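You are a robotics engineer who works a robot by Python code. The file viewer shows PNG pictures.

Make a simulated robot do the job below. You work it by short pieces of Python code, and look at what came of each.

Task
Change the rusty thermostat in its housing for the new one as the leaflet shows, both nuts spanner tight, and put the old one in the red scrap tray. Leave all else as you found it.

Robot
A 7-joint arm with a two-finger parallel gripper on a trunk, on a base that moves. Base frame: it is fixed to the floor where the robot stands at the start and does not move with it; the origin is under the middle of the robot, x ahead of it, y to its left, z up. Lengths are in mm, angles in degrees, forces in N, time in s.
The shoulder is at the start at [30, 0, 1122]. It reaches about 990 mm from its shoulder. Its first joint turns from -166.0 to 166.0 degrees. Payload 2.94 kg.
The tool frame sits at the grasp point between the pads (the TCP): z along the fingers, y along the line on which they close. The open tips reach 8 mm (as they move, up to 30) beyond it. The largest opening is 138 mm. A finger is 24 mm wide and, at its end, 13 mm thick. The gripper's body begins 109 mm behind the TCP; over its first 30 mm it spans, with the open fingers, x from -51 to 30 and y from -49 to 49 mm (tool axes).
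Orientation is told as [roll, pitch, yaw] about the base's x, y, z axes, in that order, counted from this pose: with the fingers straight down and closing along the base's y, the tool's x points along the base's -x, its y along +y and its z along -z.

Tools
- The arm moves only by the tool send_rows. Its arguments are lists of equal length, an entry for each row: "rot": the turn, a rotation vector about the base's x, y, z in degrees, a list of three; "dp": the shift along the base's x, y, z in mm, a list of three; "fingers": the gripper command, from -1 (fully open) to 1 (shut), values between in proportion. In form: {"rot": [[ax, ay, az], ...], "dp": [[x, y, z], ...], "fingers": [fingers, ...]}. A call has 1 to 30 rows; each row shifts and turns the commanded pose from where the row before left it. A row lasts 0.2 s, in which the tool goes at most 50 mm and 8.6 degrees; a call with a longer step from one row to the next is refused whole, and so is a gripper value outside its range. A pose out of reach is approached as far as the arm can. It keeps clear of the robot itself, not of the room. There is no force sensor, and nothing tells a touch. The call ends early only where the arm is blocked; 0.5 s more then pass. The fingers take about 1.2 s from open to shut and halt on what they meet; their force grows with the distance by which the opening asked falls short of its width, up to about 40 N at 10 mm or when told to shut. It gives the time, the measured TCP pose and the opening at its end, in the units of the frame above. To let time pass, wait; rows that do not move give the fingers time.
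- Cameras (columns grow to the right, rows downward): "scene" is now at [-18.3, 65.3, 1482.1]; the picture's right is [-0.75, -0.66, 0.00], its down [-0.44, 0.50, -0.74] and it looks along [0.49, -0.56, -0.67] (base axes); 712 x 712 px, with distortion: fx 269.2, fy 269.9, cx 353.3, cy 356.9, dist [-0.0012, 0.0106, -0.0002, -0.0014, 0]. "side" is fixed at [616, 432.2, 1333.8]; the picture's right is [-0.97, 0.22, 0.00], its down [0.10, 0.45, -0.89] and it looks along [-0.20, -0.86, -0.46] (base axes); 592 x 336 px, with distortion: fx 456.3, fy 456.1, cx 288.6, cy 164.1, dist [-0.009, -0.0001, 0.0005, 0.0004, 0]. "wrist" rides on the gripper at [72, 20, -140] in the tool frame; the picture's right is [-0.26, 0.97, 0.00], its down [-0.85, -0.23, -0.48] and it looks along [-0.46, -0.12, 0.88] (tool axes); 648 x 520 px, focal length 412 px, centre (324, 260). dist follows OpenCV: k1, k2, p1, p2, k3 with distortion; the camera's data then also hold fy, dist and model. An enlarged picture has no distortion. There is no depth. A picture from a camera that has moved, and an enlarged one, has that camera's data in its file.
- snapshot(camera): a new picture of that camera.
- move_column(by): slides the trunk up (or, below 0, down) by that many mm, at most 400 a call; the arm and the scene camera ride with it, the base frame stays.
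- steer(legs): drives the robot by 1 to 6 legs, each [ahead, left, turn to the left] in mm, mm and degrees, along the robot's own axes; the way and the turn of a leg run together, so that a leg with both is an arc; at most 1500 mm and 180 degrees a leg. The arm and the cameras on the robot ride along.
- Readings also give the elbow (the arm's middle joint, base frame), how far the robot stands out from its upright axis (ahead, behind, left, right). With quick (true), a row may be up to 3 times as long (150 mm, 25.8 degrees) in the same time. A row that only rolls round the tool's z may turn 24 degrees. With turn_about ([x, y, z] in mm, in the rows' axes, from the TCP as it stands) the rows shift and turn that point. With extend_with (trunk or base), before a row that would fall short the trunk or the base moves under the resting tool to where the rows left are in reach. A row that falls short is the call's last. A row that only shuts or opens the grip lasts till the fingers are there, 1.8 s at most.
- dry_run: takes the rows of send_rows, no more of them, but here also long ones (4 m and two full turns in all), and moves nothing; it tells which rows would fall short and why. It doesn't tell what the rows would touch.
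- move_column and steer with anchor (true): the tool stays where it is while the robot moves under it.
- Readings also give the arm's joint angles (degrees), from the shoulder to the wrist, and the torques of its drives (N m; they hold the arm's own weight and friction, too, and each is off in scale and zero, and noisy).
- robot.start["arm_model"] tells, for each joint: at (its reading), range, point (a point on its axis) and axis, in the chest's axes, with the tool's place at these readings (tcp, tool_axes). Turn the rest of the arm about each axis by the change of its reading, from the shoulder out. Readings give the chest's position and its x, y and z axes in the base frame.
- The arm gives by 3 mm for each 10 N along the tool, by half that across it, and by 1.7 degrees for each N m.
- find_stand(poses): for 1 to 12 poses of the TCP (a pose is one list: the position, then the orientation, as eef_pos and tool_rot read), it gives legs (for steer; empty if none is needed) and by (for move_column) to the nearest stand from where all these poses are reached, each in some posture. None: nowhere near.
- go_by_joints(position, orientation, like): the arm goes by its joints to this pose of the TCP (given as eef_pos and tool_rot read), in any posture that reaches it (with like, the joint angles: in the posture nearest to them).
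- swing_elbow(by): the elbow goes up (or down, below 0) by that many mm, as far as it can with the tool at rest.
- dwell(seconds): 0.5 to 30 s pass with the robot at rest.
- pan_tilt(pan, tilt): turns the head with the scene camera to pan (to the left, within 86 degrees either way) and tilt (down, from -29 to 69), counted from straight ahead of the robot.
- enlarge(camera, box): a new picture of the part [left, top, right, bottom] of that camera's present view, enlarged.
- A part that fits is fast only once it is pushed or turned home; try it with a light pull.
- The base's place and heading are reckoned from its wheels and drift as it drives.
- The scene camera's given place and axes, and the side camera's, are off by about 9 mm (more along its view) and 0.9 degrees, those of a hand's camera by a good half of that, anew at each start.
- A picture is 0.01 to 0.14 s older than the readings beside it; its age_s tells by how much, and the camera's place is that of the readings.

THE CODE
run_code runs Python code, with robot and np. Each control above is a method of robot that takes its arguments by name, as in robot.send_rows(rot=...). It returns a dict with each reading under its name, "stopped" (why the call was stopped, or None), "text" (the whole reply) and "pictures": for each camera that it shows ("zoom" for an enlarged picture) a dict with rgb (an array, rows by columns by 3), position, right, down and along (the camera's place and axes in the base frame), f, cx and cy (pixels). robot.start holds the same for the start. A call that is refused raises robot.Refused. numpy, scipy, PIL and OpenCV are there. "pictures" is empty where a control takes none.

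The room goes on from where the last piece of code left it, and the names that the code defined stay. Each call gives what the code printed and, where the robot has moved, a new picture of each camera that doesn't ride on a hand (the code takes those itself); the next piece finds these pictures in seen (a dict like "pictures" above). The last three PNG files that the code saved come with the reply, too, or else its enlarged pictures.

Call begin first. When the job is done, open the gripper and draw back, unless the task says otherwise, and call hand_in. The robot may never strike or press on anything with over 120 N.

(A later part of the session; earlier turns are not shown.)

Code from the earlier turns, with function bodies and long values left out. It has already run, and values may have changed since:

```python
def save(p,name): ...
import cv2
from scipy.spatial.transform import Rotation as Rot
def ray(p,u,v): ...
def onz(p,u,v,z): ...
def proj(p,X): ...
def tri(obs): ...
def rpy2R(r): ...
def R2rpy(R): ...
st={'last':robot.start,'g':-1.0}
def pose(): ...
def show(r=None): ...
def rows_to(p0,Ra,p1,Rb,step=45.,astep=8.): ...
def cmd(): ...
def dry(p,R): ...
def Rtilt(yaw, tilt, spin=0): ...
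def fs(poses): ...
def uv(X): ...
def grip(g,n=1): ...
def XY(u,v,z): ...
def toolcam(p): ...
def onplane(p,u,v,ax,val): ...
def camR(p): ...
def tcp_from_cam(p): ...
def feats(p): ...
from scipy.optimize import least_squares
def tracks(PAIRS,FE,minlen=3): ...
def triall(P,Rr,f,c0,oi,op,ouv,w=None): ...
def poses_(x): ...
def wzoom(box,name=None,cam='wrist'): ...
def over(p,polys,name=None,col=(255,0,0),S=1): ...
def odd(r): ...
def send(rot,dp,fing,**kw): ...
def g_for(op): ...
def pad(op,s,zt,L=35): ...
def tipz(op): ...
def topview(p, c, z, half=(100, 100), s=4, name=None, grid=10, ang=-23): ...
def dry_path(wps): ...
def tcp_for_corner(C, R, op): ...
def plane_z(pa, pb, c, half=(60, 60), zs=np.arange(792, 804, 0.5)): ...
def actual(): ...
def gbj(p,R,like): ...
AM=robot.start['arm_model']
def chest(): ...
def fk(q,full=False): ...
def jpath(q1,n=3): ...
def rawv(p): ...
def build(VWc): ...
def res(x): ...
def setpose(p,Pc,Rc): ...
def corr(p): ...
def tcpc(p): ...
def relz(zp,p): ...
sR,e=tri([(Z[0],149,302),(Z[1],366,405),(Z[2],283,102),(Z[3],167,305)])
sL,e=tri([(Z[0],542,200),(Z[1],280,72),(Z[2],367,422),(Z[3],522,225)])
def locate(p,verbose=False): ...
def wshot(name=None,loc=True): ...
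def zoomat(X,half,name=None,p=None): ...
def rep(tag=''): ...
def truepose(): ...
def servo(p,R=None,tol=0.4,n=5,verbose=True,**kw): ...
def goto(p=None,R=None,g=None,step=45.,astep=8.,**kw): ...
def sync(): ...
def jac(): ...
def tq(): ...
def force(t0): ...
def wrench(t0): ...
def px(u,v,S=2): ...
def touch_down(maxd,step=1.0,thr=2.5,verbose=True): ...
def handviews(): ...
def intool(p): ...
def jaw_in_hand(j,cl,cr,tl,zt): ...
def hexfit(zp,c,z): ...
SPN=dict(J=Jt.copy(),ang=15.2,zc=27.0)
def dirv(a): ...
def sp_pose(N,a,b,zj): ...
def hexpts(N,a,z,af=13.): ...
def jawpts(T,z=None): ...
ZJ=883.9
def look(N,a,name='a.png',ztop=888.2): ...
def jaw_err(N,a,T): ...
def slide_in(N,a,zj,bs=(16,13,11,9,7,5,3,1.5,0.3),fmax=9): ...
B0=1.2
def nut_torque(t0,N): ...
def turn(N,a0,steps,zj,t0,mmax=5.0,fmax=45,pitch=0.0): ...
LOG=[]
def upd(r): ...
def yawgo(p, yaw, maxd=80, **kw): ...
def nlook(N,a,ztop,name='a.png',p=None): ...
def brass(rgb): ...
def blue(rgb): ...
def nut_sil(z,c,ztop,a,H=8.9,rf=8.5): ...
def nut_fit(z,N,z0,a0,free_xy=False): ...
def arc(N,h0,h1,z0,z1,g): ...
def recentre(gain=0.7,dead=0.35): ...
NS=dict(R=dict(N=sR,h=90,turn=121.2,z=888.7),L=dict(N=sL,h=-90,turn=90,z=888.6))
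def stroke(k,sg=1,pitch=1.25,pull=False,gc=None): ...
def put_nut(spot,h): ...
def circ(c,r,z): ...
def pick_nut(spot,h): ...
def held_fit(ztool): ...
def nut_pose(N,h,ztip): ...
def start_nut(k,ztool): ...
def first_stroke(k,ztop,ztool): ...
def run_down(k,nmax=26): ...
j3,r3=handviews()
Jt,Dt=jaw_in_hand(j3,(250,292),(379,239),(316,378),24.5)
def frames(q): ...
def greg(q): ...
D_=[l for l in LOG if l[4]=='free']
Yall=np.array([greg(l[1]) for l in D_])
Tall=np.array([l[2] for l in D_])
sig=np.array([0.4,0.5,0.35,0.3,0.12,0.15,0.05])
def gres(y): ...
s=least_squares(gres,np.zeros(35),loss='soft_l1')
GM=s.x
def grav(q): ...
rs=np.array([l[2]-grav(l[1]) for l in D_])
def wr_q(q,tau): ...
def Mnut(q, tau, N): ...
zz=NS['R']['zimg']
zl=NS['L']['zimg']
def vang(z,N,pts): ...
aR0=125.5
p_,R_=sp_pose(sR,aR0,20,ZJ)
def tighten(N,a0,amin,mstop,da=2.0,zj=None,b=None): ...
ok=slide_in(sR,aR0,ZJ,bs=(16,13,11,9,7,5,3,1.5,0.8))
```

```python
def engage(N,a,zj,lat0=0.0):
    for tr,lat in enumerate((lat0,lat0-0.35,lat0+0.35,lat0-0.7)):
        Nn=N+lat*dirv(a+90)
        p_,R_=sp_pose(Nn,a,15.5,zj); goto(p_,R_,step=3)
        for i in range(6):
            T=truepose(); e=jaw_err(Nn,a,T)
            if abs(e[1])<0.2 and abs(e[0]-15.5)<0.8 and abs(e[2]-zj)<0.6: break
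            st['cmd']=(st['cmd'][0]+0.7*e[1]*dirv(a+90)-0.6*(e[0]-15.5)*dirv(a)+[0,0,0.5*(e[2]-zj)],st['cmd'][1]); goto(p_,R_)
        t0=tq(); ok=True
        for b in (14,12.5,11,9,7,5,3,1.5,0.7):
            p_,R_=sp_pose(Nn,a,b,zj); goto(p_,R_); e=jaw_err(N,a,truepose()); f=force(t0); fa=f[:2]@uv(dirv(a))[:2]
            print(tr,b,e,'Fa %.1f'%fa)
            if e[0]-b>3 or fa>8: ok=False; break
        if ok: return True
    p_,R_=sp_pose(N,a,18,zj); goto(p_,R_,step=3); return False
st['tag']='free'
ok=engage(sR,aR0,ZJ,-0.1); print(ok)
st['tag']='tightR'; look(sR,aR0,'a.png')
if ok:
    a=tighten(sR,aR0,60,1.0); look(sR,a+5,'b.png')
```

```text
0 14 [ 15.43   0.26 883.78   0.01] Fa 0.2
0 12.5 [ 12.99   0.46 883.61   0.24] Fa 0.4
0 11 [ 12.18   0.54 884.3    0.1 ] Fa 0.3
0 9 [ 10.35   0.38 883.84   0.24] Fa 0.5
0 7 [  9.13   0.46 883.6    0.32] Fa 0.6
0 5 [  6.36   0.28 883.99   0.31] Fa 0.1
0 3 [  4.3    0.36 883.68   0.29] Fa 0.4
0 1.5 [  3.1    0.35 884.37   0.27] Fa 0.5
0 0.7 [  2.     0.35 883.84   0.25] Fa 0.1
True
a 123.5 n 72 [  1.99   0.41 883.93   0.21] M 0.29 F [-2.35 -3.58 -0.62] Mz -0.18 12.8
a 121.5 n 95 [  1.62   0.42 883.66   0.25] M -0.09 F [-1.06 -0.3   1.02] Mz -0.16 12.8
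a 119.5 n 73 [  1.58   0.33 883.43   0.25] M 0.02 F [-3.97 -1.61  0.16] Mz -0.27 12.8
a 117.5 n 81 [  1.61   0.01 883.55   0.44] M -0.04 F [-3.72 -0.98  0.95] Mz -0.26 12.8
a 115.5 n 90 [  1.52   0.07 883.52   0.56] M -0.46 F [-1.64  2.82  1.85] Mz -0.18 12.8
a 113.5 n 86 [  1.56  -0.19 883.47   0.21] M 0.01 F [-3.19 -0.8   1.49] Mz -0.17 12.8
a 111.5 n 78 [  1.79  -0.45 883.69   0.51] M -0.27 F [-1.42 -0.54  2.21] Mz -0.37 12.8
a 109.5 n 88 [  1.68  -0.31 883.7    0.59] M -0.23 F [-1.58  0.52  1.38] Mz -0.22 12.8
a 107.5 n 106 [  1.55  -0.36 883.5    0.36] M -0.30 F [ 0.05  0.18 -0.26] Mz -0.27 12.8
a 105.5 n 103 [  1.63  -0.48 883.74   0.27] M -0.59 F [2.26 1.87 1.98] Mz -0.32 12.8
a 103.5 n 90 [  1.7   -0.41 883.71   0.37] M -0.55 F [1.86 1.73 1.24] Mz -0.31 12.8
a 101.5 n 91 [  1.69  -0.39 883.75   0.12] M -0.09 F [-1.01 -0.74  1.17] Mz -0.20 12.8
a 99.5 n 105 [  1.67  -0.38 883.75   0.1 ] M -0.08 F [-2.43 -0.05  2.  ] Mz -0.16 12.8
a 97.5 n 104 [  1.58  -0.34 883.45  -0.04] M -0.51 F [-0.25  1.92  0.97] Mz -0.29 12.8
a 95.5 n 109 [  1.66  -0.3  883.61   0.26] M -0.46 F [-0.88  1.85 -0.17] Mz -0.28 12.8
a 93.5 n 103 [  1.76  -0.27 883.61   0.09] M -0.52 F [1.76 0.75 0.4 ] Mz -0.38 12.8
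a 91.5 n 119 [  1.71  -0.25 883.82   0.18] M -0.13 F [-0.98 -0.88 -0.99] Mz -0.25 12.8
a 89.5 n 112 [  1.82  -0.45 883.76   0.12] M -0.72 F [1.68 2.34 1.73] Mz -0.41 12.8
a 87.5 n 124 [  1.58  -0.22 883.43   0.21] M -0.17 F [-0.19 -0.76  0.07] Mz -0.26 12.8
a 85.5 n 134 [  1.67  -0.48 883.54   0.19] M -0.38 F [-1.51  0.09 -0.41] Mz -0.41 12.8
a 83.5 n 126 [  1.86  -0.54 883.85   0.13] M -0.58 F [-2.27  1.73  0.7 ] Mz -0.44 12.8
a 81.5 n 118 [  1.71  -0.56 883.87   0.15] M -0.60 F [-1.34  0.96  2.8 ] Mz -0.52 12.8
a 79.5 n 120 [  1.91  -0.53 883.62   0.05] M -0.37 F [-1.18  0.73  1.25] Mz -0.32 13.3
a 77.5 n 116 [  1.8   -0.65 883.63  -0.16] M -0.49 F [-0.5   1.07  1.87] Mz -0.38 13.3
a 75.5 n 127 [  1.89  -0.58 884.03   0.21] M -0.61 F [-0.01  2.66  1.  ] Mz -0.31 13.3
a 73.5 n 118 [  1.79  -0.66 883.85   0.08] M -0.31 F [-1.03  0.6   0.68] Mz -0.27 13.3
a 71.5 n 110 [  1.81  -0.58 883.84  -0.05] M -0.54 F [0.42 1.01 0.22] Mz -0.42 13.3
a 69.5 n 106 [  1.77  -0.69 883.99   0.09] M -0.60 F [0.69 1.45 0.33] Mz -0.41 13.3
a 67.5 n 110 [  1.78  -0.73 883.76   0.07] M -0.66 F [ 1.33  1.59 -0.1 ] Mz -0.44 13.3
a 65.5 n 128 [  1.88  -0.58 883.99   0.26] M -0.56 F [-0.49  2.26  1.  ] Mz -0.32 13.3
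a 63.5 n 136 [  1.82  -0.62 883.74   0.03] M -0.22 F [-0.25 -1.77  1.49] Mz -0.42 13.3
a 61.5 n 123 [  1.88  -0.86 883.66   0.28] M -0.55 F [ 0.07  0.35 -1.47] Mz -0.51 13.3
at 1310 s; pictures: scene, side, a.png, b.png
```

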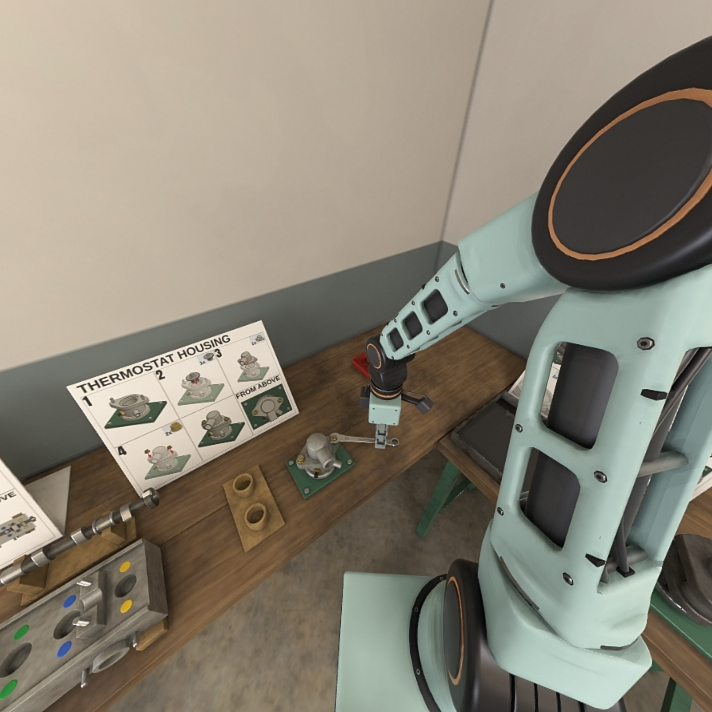

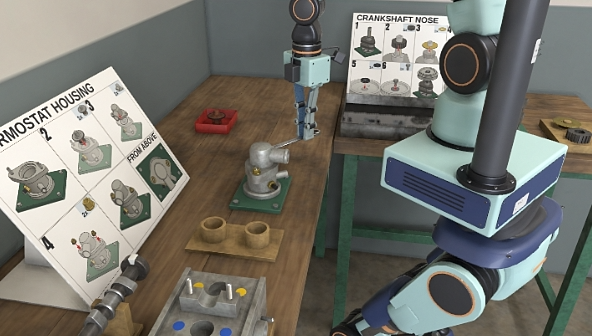

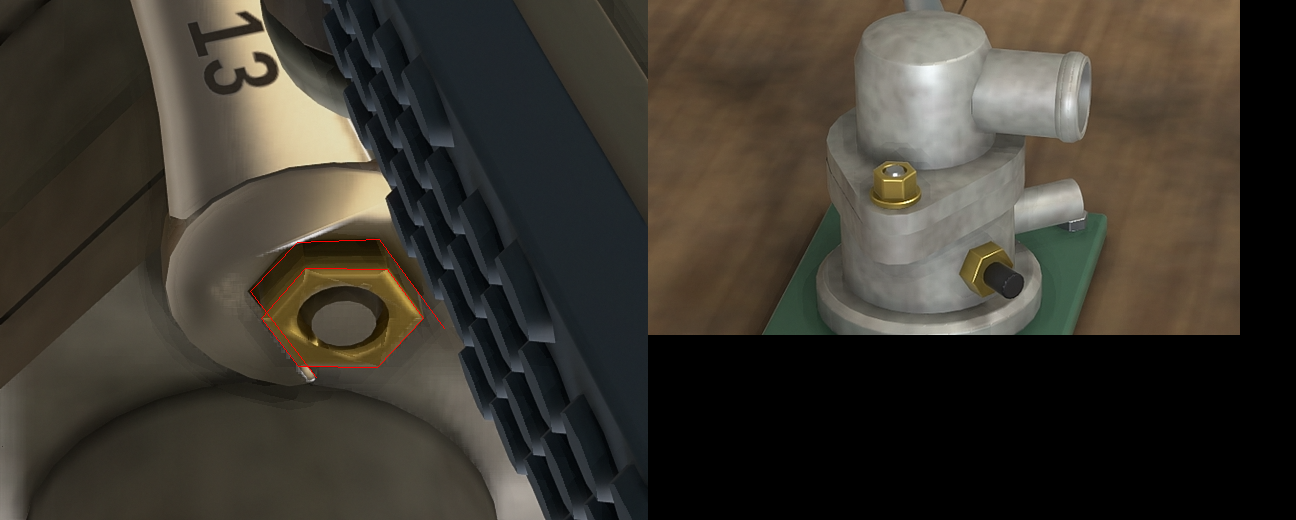

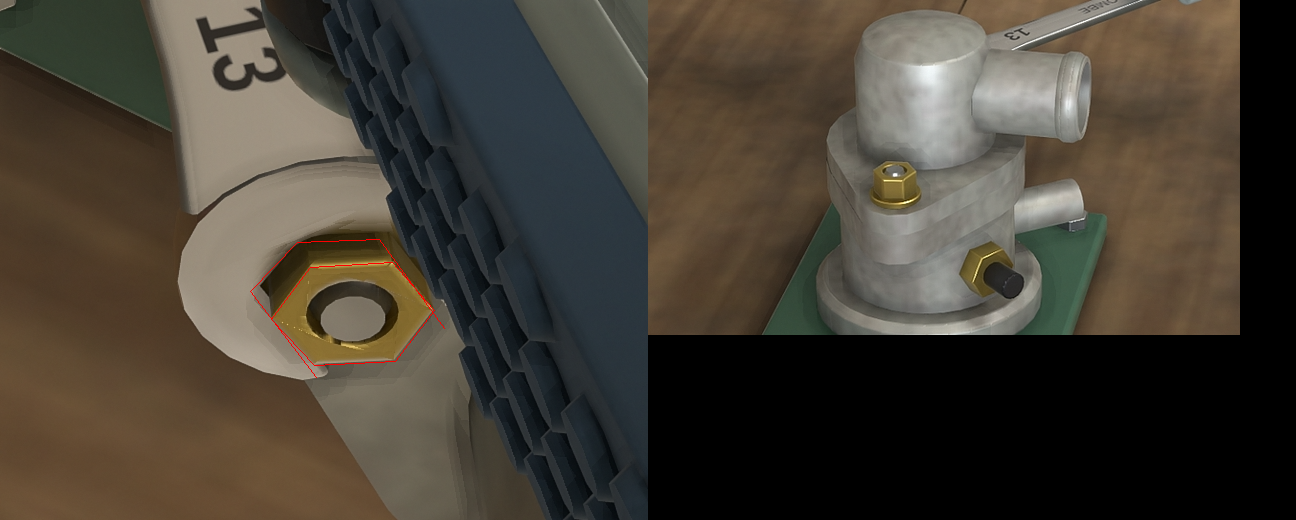

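```python
a=tighten(sR,a,33,1.5); look(sR,a+5,'b.png'); show()
```

```text
a 59.5 n 133 [  1.95  -0.95 883.63   0.01] M -0.33 F [ 0.84 -1.59 -0.42] Mz -0.48 13.3
a 57.5 n 134 [  1.86  -1.04 883.5    0.18] M -0.69 F [-0.74  2.07  1.41] Mz -0.47 13.3
a 55.5 n 136 [  1.99  -0.89 883.93   0.1 ] M -0.59 F [-2.07  2.68  1.16] Mz -0.34 13.3
a 53.5 n 136 [  1.79  -0.95 883.63   0.02] M -0.42 F [-0.92  0.47  1.39] Mz -0.39 13.3
a 51.5 n 151 [  1.81  -0.91 883.87   0.04] M -0.63 F [ 0.86  0.96 -0.84] Mz -0.49 13.3
a 49.5 n 140 [  1.77  -0.87 883.83   0.27] M -0.87 F [0.1  2.39 2.09] Mz -0.60 13.3
a 47.5 n 152 [  1.89  -0.87 883.76   0.05] M -0.41 F [ 2.11 -1.83  0.67] Mz -0.57 13.3
a 45.5 n 137 [  1.88  -1.02 883.82   0.37] M -0.88 F [-1.2   3.35  3.01] Mz -0.53 13.3
a 43.5 n 136 [  1.92  -0.95 884.17   0.31] M -0.52 F [0.37 0.17 1.59] Mz -0.50 13.3
a 41.5 n 127 [  1.98  -1.09 884.13   0.19] M -0.54 F [-0.62  1.09  0.76] Mz -0.43 13.3
a 39.5 n 131 [  1.93  -0.95 884.15   0.32] M -0.59 F [ 0.51  0.09 -0.96] Mz -0.57 13.3
a 37.5 n 107 [  1.91  -1.12 883.97   0.35] M -0.95 F [-1.14  3.37  0.21] Mz -0.60 13.3
a 35.5 n 124 [  1.83  -1.22 883.79   0.39] M -0.92 F [-1.95  3.52  3.82] Mz -0.57 13.3
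a 33.5 n 113 [  2.06  -1.42 883.94   0.33] M -0.75 F [-0.72  1.06  1.53] Mz -0.65 13.3
t 1320.0 pos [335.1, -474.3, 911.6] rot [0.1, 0.2, -4.4] open 13.3 q [3.1, 12.7, 26.4, 138.2, -11.1, 31.0, -25.9] stop None
at 1320 s; pictures: scene, side, b.png
```

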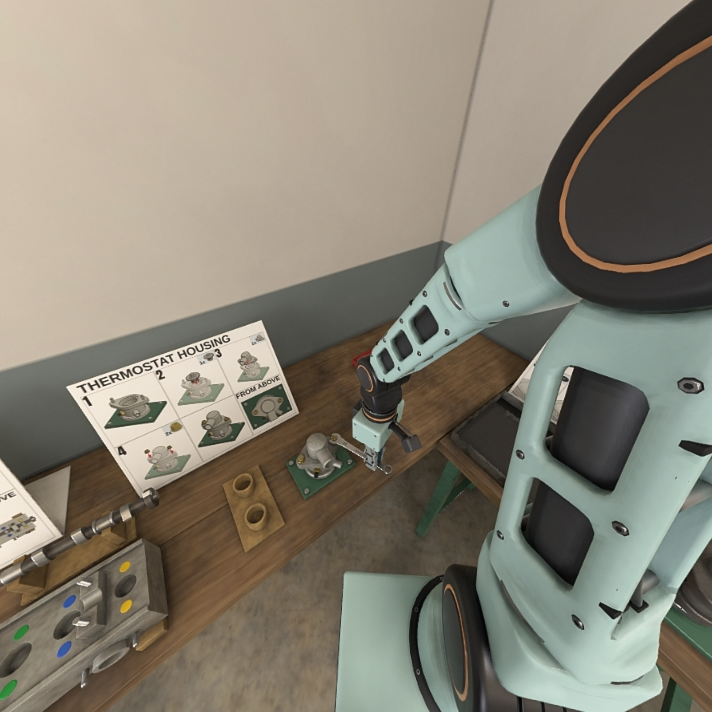

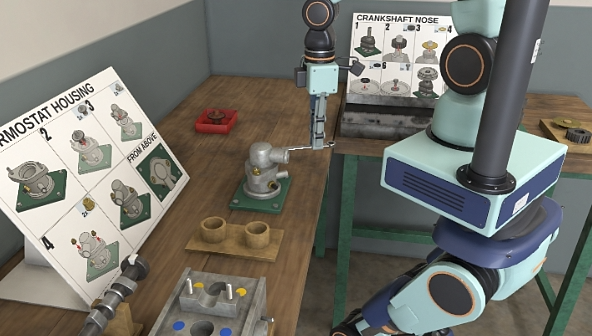

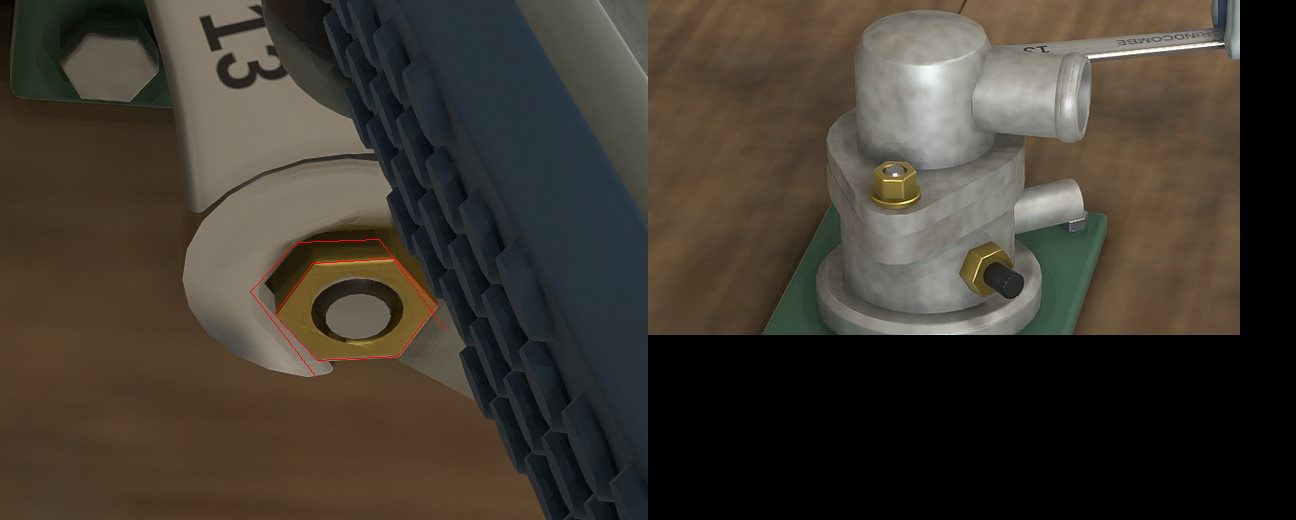

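```python
def disengage(N,a,back=5.0):
    p_,R_=sp_pose(N,a+back,B0+0.3,ZJ); goto(p_,R_,step=2.5,astep=1.2); st['tag']='free'; t0=tq()
    for b in (5,9,14,21):
        p_,R_=sp_pose(N,a+back,b,ZJ); goto(p_,R_,step=2.5); e=jaw_err(N,a+back,truepose())
        if b-e[0]>4: print('held',b,e)
    return look(N,a+back,None)
def jawcheck(name='a.png'):
    j,r_=handviews(); over(j,[jawpts((np.zeros(3),np.eye(3)))],name); return j
p,z=disengage(sR,a); over(z,[hexpts(sR,a+5,888.2),jawpts(p['T'])],'b.png'); aR1=a+5
goto(cmd()[0]*[1,1,0]+[0,0,980],step=20); st['yaw']=aR1-38.2
aL0=-53.5
p_,R_=sp_pose(sL,aL0,24,ZJ); print(uv(p_))
yawgo(XY(580,-300,985),-40,maxd=20); yawgo(p_+[0,0,70],aL0-38.2,maxd=20); show()
goto(p_+[0,0,40],R_); servo(p_+[0,0,15],R_,step=15,n=2); j4=jawcheck()
```

```text
[544.91 -47.57 911.4 ]
t 1331.5 pos [480.6, -257.2, 982.1] rot [0.0, 0.4, -91.3] open 12.8 q [-36.0, 12.9, 31.3, 122.1, -8.5, 47.1, 101.3] stop None
servo 2 n 47 err [ 0.42 -0.13 -0.4 ] [-0.03  0.11 -0.12]
at 1334 s; pictures: scene, side, b.png, a.png
```

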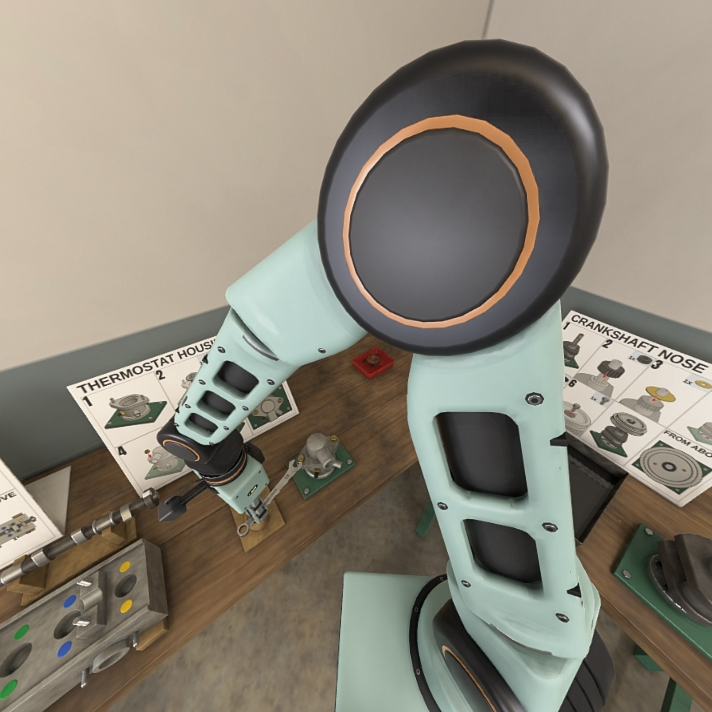

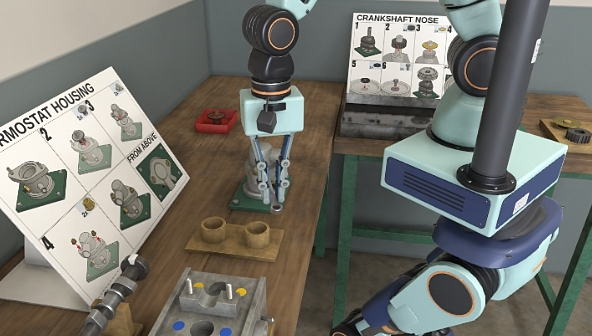

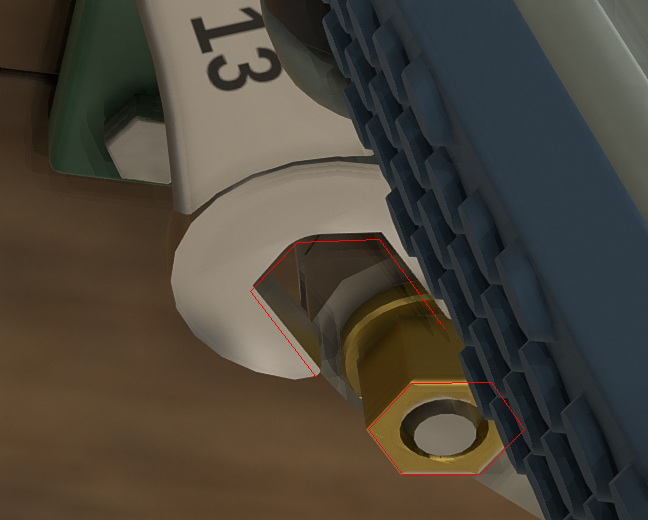

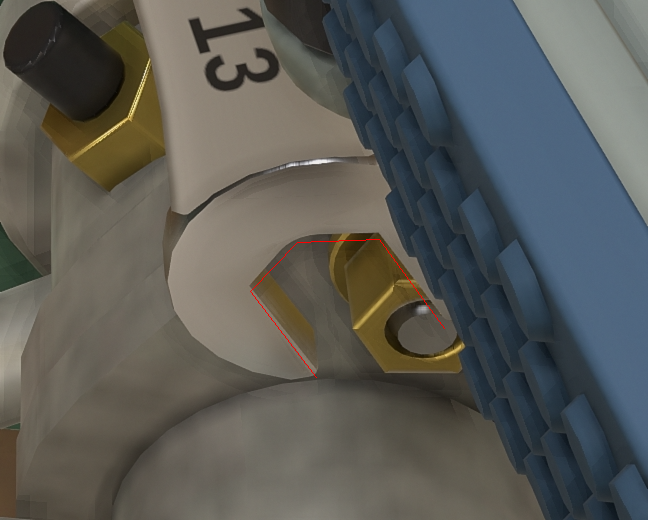

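```python
def edges(im):
    g=cv2.GaussianBlur(cv2.cvtColor(im,cv2.COLOR_RGB2GRAY).astype(np.float32),(0,0),1.2); g=np.log(g+10)
    return np.minimum(np.hypot(cv2.Sobel(g,cv2.CV_32F,1,0),cv2.Sobel(g,cv2.CV_32F,0,1)),0.25)
def shift(ref,cur,box,m=30):
    x0,y0,x1,y1=box; T=edges(ref['rgb'])[y0:y1,x0:x1]; I=cv2.copyMakeBorder(edges(cur['rgb']),m,m,m,m,cv2.BORDER_CONSTANT)[y0:y1+2*m,x0:x1+2*m]
    r_=cv2.matchTemplate(I,T,cv2.TM_CCOEFF_NORMED); _,mx,_,loc=cv2.minMaxLoc(r_); return np.array(loc)-m,round(mx,2)
J3=SPN['J'].copy(); RING3=onplane(r3,327,285,2,20.4)
def rehand():
    j,r_=handviews(); dj_,c1=shift(j3,j,(180,5,255,100)); dr,c2=shift(r3,r_,(160,120,490,400))
    dx=(onplane(r3,327+dr[0],285+dr[1],2,20.4)-RING3)[0]
    c0=proj(j3,J3)+dj_*[1.0,1.0]; Jn=onplane(j3,*c0,0,J3[0]+dx)
    print('jaw shift',dj_,c1,'ring',dr,c2,'->',Jn)
    SPN['J']=Jn; SPN['zc']=Jn[2]+3.0; return j
rehand()
p_,R_=sp_pose(sL,aL0,20,ZJ); servo(p_,R_,step=5,tol=0.4,n=2)
ok=engage(sL,aL0,ZJ,0.1); print(ok)
st['tag']='tightL'; look(sL,aL0,'a.png')
if ok:
    a=tighten(sL,aL0,-122,1.2,da=3); look(sL,a+5,'b.png'); show()
```

```text
jaw shift [ 1 -4] 0.85 ring [0 2] 0.66 -> [-115.15    3.47   25.04]
servo 2 n 35 err [ 0.43  0.03 -0.64] [ 0.32 -0.35 -0.23]
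0 14 [ 15.85   0.44 884.17  -0.07] Fa 2.0
0 12.5 [ 16.47   0.59 884.39  -0.23] Fa 6.8
1 14 [ 14.99  -0.06 884.42   0.23] Fa 2.7
1 12.5 [ 14.55   0.11 883.44   0.19] Fa 4.9
1 11 [  8.09   0.25 884.16   0.17] Fa -3.6
1 9 [  7.57   0.08 884.15   0.27] Fa -2.2
1 7 [  5.99  -0.   884.1    0.27] Fa -1.9
1 5 [  3.63   0.1  884.4    0.23] Fa -2.9
1 3 [  1.23   0.24 884.16   0.34] Fa -2.5
1 1.5 [  1.67   0.54 884.6    0.24] Fa 0.2
1 0.7 [  1.95  -0.03 884.95   0.39] Fa 2.7
True
a -56.5 n 33 [  1.06   0.1  884.08   0.48] M -0.45 F [ 6.    0.54 -2.89] Mz -0.22 12.8
a -59.5 n 37 [  0.62   0.29 882.95   0.79] M -0.48 F [ 5.37 -0.27 -1.68] Mz -0.37 12.8
a -62.5 n 45 [  1.29  -0.16 884.04   0.85] M -0.40 F [ 5.28 -0.72 -1.16] Mz -0.34 12.8
a -65.5 n 45 [  1.28  -0.17 883.87   0.31] M 0.09 F [ 6.12 -3.77  0.4 ] Mz -0.18 12.8
a -68.5 n 44 [  1.57  -0.29 884.17   0.7 ] M -0.35 F [ 6.56  0.19 -1.81] Mz -0.16 12.8
a -71.5 n 49 [  0.92  -0.37 883.53   0.46] M -0.35 F [ 6.53  0.79 -1.1 ] Mz -0.08 12.8
a -74.5 n 41 [  1.01   0.02 883.58   0.47] M -0.48 F [ 7.41  0.4  -0.52] Mz -0.23 12.8
a -77.5 n 60 [  1.35  -0.01 883.77   0.36] M -0.56 F [ 4.74  2.16 -0.58] Mz -0.19 12.8
a -80.5 n 54 [  1.68  -0.07 884.28   0.38] M -0.28 F [ 7.16 -0.87  0.69] Mz -0.19 12.8
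a -83.5 n 56 [  1.2    0.01 883.8    0.2 ] M -0.18 F [ 7.6  -0.8   3.03] Mz -0.07 12.8
a -86.5 n 61 [  1.79  -0.02 884.64   0.41] M -0.33 F [ 6.96 -0.09  0.76] Mz -0.16 12.8
a -89.5 n 54 [  1.53   0.11 884.1    0.43] M -0.27 F [ 6.86 -0.67 -0.96] Mz -0.17 12.8
a -92.5 n 60 [  1.18   0.13 883.84   0.48] M -0.34 F [ 6.07 -0.44 -0.54] Mz -0.23 12.8
a -95.5 n 61 [  1.25   0.04 883.65   0.5 ] M -0.17 F [ 7.95 -1.33 -0.11] Mz -0.11 12.8
a -98.5 n 51 [  1.14   0.06 883.59   0.44] M -0.63 F [ 6.66  2.68 -1.81] Mz -0.15 12.8
a -101.5 n 66 [  1.38  -0.11 883.79   0.24] M -0.22 F [ 7.47 -0.08  1.14] Mz -0.02 12.8
a -104.5 n 61 [  1.03   0.1  883.51   0.52] M -0.60 F [ 5.24  1.43 -0.26] Mz -0.30 12.8
a -107.5 n 57 [  0.96  -0.06 883.22   0.48] M -0.51 F [ 7.36  0.77 -0.28] Mz -0.23 12.8
a -110.5 n 79 [  1.25  -0.15 883.17   0.34] M -0.67 F [ 5.14  3.34 -0.59] Mz -0.15 12.8
a -113.5 n 64 [  0.96   0.05 882.73   0.61] M -0.44 F [5.57 1.58 1.19] Mz -0.11 12.8
a -116.5 n 67 [  1.2   -0.08 883.68   0.5 ] M -0.80 F [4.5  4.32 1.52] Mz -0.19 12.8
a -119.5 n 74 [  1.01  -0.21 883.15   0.64] M -0.58 F [5.75 0.73 0.58] Mz -0.35 12.8
t 1367.8 pos [593.3, -347.0, 911.2] rot [-0.1, 0.4, -157.0] open 12.8 q [-45.6, 33.4, 10.5, 101.5, -7.8, 45.4, 154.3] stop None
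at 1368 s; pictures: scene, side, a.png, b.png
```

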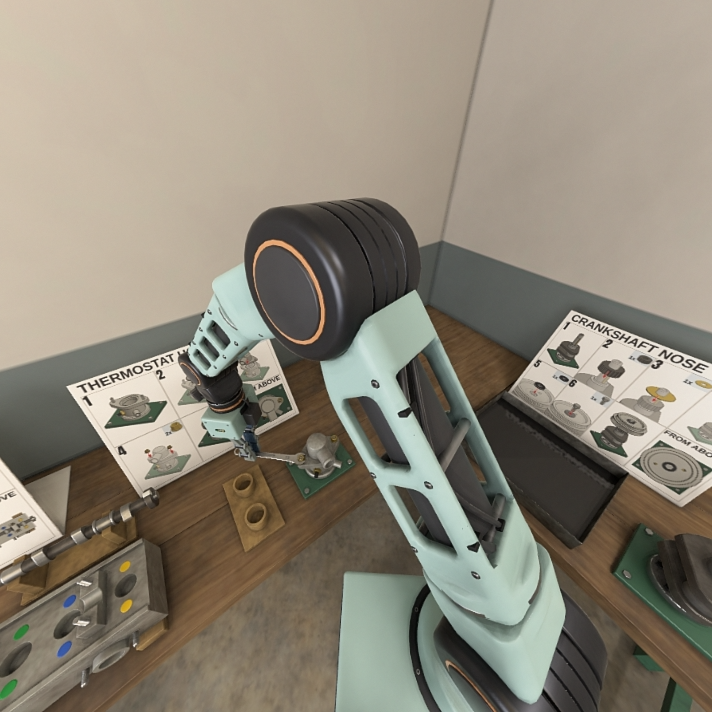

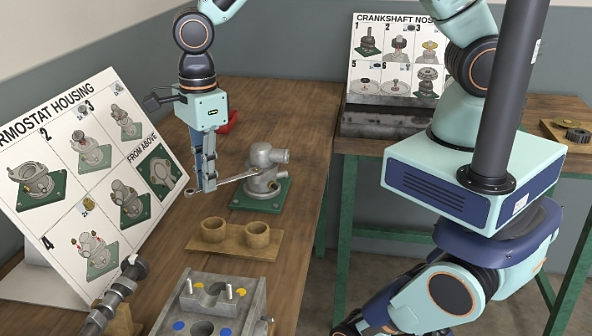

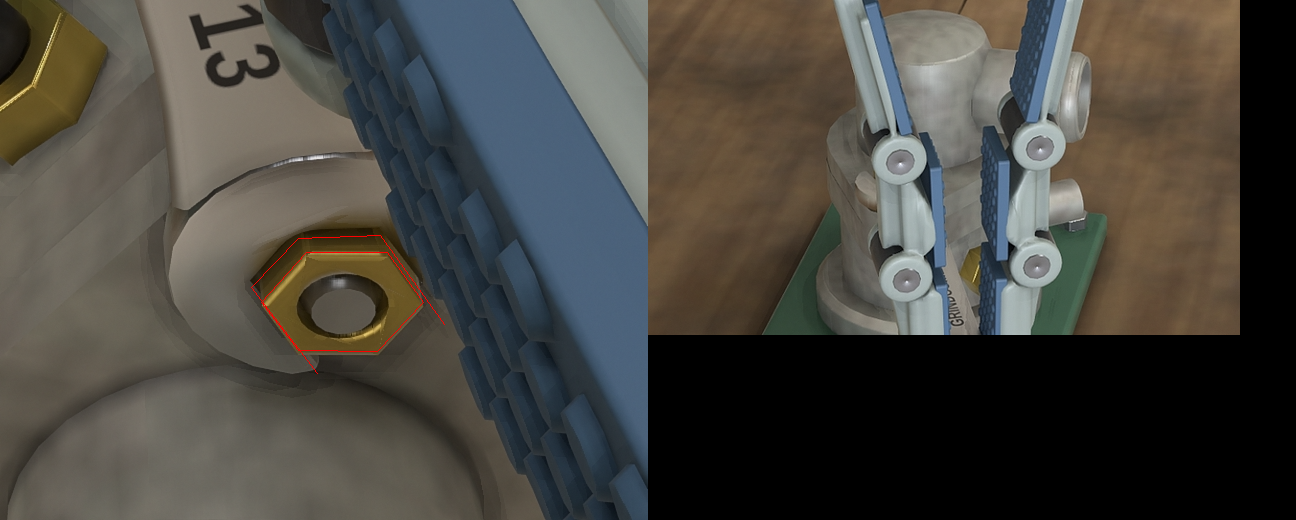

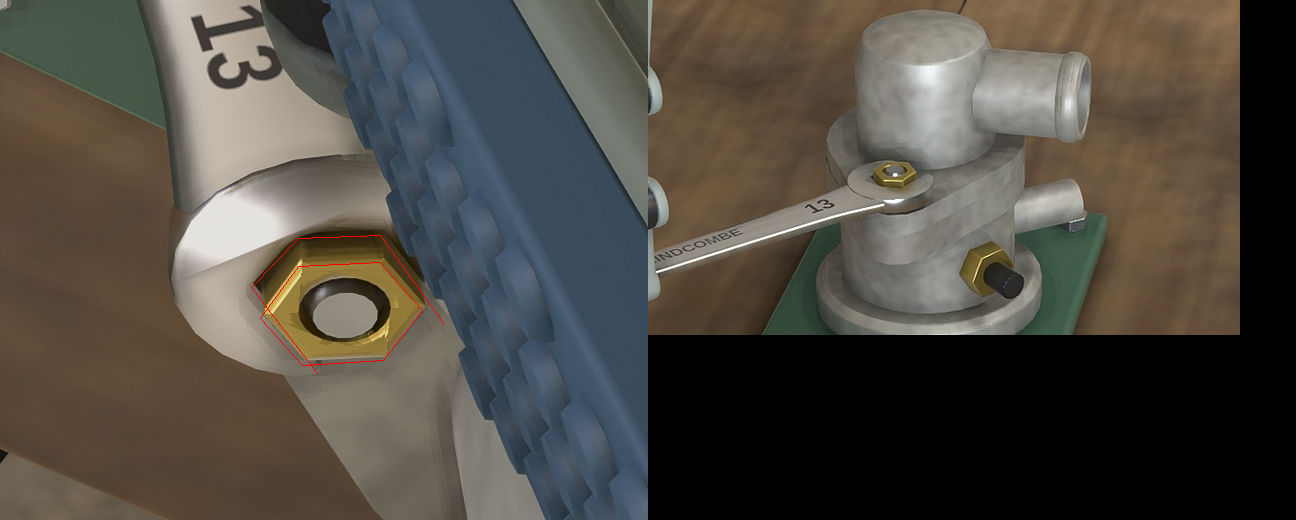

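```python
def restroke(N,a_end,a_new,amin,mstop,lat=0.0,da=3):
    disengage(N,a_end)
    # swing round the nut with the jaw 22 mm off it and 12 mm higher
    a_=a_end+5; n=int(np.ceil(abs(a_new-a_)/15))
    for k in range(1,n+1):
        p_,R_=sp_pose(N,a_+(a_new-a_)*k/n,23,ZJ+3); goto(p_,R_,step=20)
    rehand(); p_,R_=sp_pose(N,a_new,20,ZJ); servo(p_,R_,step=5,tol=0.4,n=2)
    ok=engage(N,a_new,ZJ,lat); print(ok); look(N,a_new,'a.png')
    if not ok: return None
    st['tag']='tight'; a_=tighten(N,a_new,amin,mstop,da=da); look(N,a_+5,'b.png'); return a_
ZJ=884.7
a=restroke(sL,a,-54.5,-122,1.6); show()
```

```text
jaw shift [-2 -6] 0.85 ring [1 1] 0.66 -> [-115.11    3.22   25.29]
servo 2 n 40 err [-0.49 -0.46 -0.9 ] [ 0.4  -0.04 -0.04]
0 14 [ 13.72  -0.12 884.52   0.03] Fa -0.5
0 12.5 [ 12.34   0.56 884.49  -0.01] Fa -0.3
0 11 [ 11.64  -0.09 885.67   0.08] Fa -0.4
0 9 [  9.11   0.43 883.9   -0.08] Fa -0.1
0 7 [  6.93   0.04 883.52   0.04] Fa -0.2
0 5 [  3.71   0.24 883.73  -0.01] Fa -0.4
0 3 [  3.52   0.52 884.12  -0.07] Fa 0.5
0 1.5 [  1.28   0.63 883.93  -0.09] Fa 0.7
0 0.7 [  1.2    0.43 883.6   -0.04] Fa 2.8
True
a -57.5 n 41 [  1.87   0.54 883.96  -0.24] M 0.21 F [ 3.75 -1.55  0.24] Mz 0.14 12.8
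a -60.5 n 41 [  1.31   0.07 883.79   0.2 ] M -0.58 F [ 2.11  3.9  -0.75] Mz -0.08 12.8
a -63.5 n 42 [  1.5   -0.29 883.68   0.6 ] M -0.96 F [ 0.69  5.82 -1.77] Mz -0.28 12.8
a -66.5 n 45 [  1.53  -0.04 883.91   0.46] M -0.43 F [ 2.77  2.12 -0.75] Mz -0.12 12.8
a -69.5 n 43 [  1.28  -0.16 883.65   0.43] M -0.40 F [ 1.9   1.79 -0.27] Mz -0.15 12.8
a -72.5 n 46 [  1.52  -0.13 884.07   0.74] M -0.76 F [ 3.27  4.13 -0.62] Mz -0.21 12.8
a -75.5 n 57 [  1.19  -0.26 883.59   0.4 ] M -0.52 F [ 1.21  2.01 -0.43] Mz -0.26 12.8
a -78.5 n 56 [  1.8   -0.4  884.7    0.48] M -0.84 F [0.32 5.77 1.01] Mz -0.18 12.8
a -81.5 n 63 [  1.79  -0.51 884.18   0.72] M -0.95 F [ 1.25  5.39 -0.32] Mz -0.31 12.8
a -84.5 n 47 [  1.02  -0.54 883.89   0.75] M -0.83 F [ 1.71  5.18 -1.42] Mz -0.20 12.8
a -87.5 n 50 [  1.68  -0.33 883.96   0.72] M -1.10 F [ 0.62  7.21 -1.72] Mz -0.27 12.8
a -90.5 n 49 [  1.26  -0.53 883.67   0.78] M -1.02 F [ 0.45  6.09 -0.48] Mz -0.33 12.8
a -93.5 n 55 [  1.33  -0.42 884.     0.6 ] M -0.72 F [1.32 3.52 0.37] Mz -0.29 12.8
a -96.5 n 53 [  1.3   -0.53 883.9    0.66] M -0.61 F [2.44 2.77 0.68] Mz -0.24 12.8
a -99.5 n 55 [  1.49  -0.46 883.94   0.78] M -0.96 F [ 0.08  5.98 -0.93] Mz -0.28 12.8
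a -102.5 n 59 [  1.45  -0.74 883.72   0.84] M -0.84 F [1.64 4.46 0.68] Mz -0.30 12.8
a -105.5 n 67 [  1.17  -0.47 883.66   0.82] M -0.95 F [ 0.39  5.28 -0.77] Mz -0.35 12.8
a -108.5 n 64 [  1.11  -0.77 883.4    0.98] M -1.22 F [-1.38  6.86 -2.01] Mz -0.48 12.8
a -111.5 n 80 [  1.35  -0.75 883.64   1.07] M -1.19 F [-0.73  6.59  1.52] Mz -0.47 13.3
a -114.5 n 63 [  1.34  -0.89 883.18   1.08] M -1.00 F [-0.51  4.88  0.83] Mz -0.46 13.3
a -117.5 n 69 [  1.49  -1.17 883.51   1.28] M -1.18 F [-0.61  5.97  0.8 ] Mz -0.53 13.3
a -120.5 n 71 [  1.32  -1.08 883.61   1.19] M -1.11 F [1.2  4.4  1.57] Mz -0.58 13.3
t 1405.3 pos [593.8, -347.7, 910.7] rot [-0.2, -0.1, -157.6] open 13.3 q [-45.8, 34.0, 10.3, 100.7, -7.6, 46.2, 154.7] stop None
at 1405 s; pictures: scene, side, a.png, b.png
```

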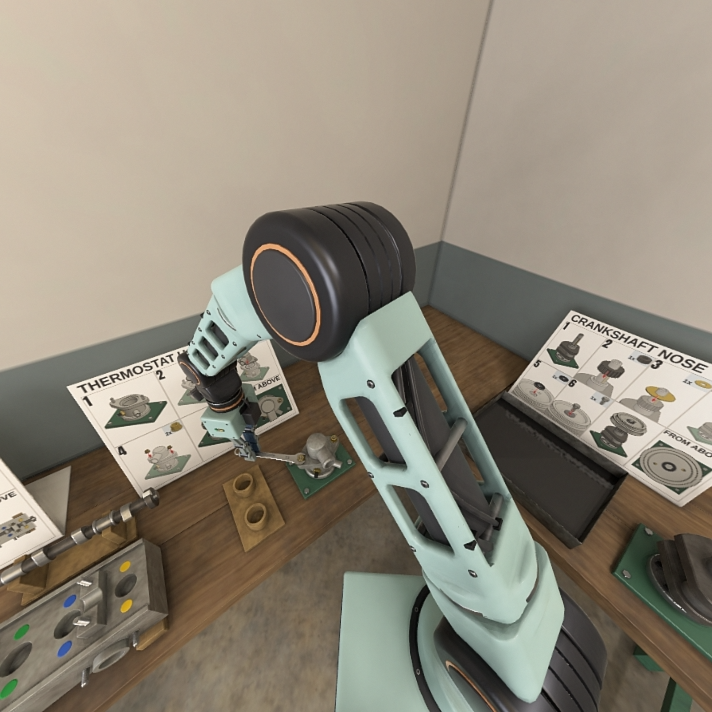

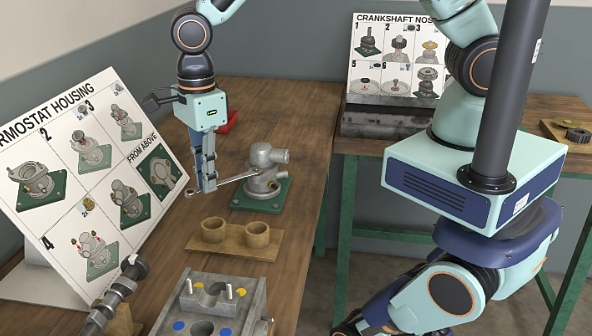

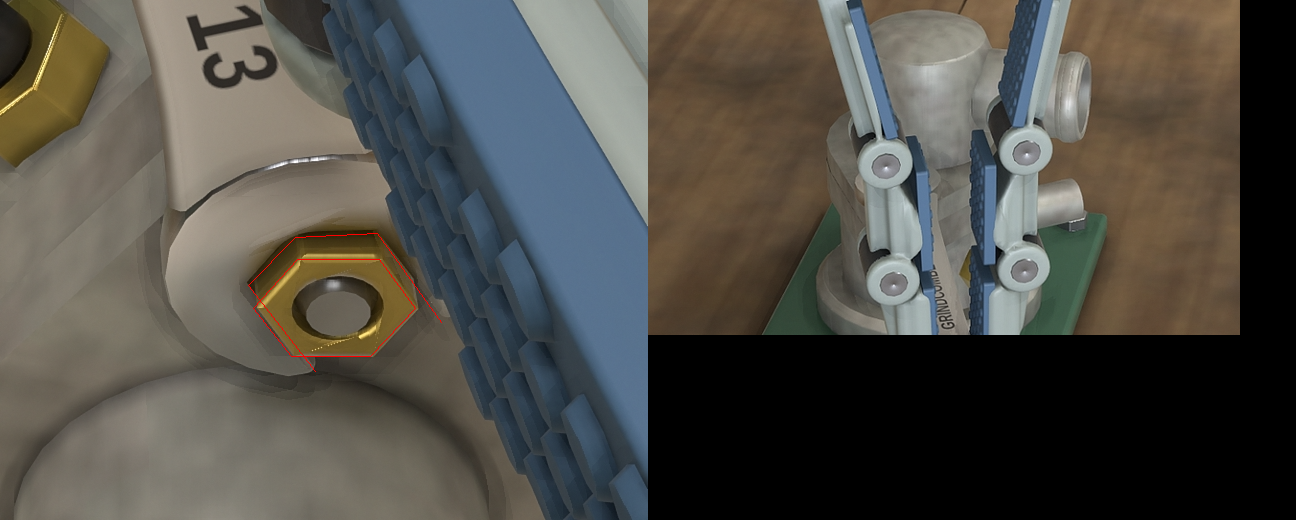

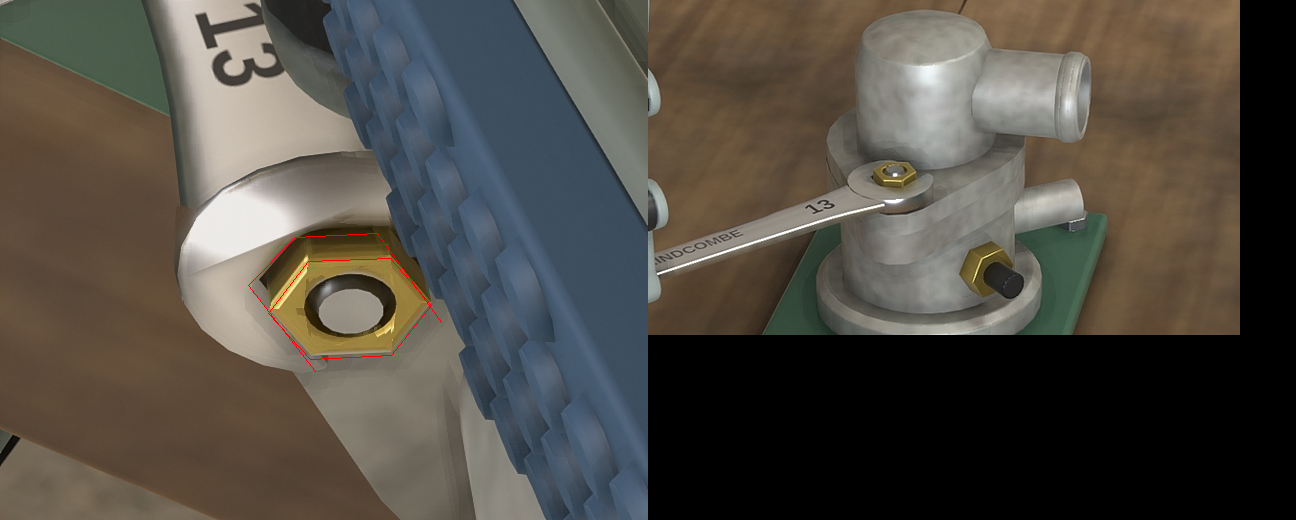

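```python
def tighten(N,a0,amin,mstop,da=2.0,zj=None,b=None):
    a=a0; hist=[]; zj=ZJ if zj is None else zj; b=B0 if b is None else b; dl=0.0
    while a-da>=amin:
        a-=da; p_,R_=sp_pose(N,a,b,zj); R_=Rot.from_euler('z',dl,degrees=True).as_matrix()@R_
        goto(p_,R_,step=2.5,astep=1.2); T=truepose(); e=jaw_err(N,a,T)
        M,w_=Mnut(st['last']['joint angles'],tq(),N); hist.append(M); d=uv(T[0]-p_); lag=np.degrees((d[:2]@uv(dirv(a-15-90))[:2])/116)
        print('a %.1f n %d'%(a,st['w']['n']),e,'lag %.1f dl %.1f'%(lag,dl),'M %.2f'%M,'F',np.array([w_[:2]@uv(dirv(a))[:2],w_[:2]@uv(dirv(a+90))[:2],w_[2]]),'Mz %.2f'%w_[3],st['last']['opening'])
        dl=float(np.clip(dl+1.0*(-w_[3]-0.25),0,6)); st['lag']=lag
        if -np.mean(hist[-2:])>mstop or -M>mstop+0.5 or np.linalg.norm(w_[:3])>45 or st['last']['opening']>14.6: break
    return a
aL_end=a
p,z=disengage(sL,a,5.5); over(z,[hexpts(sL,a+6,888.2),jawpts(p['T'])],'c.png'); aL1=a+6
goto(cmd()[0]*[1,1,0]+[0,0,980],step=20); st['yaw']=aL1-38.2
aRn=aR1+120
p_,R_=sp_pose(sR,aRn,24,ZJ); print(aRn,uv(p_))
yawgo(XY(620,-250,985),-100,maxd=20); yawgo(XY(620,-400,985),30,maxd=35); yawgo(p_+[0,0,70],aRn-38.2,maxd=30); show()
goto(p_+[0,0,40],R_); rehand(); p_,R_=sp_pose(sR,aRn,24,ZJ); servo(p_+[0,0,15],R_,step=15,n=2)
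p_,R_=sp_pose(sR,aRn,20,ZJ); servo(p_,R_,step=5,tol=0.4,n=2); look(sR,aRn,'a.png');
```

```text
158.5 [ 718.69 -339.67  912.99]
t 1424.1 pos [529.7, -593.3, 982.6] rot [-0.4, 0.1, 120.5] open 12.8 q [12.0, 46.1, 58.5, 89.1, -41.1, 68.2, -128.8] stop None
jaw shift [-1 -7] 0.82 ring [0 2] 0.78 -> [-115.15    3.32   25.42]
servo 2 n 29 err [-0.82  0.44  0.24] [-0.13  0.03  0.04]
servo 1 n 19 err [-0.13  0.04  0.18] [-0.13 -0.    0.03]
at 1428 s; pictures: scene, side, c.png, a.png
```

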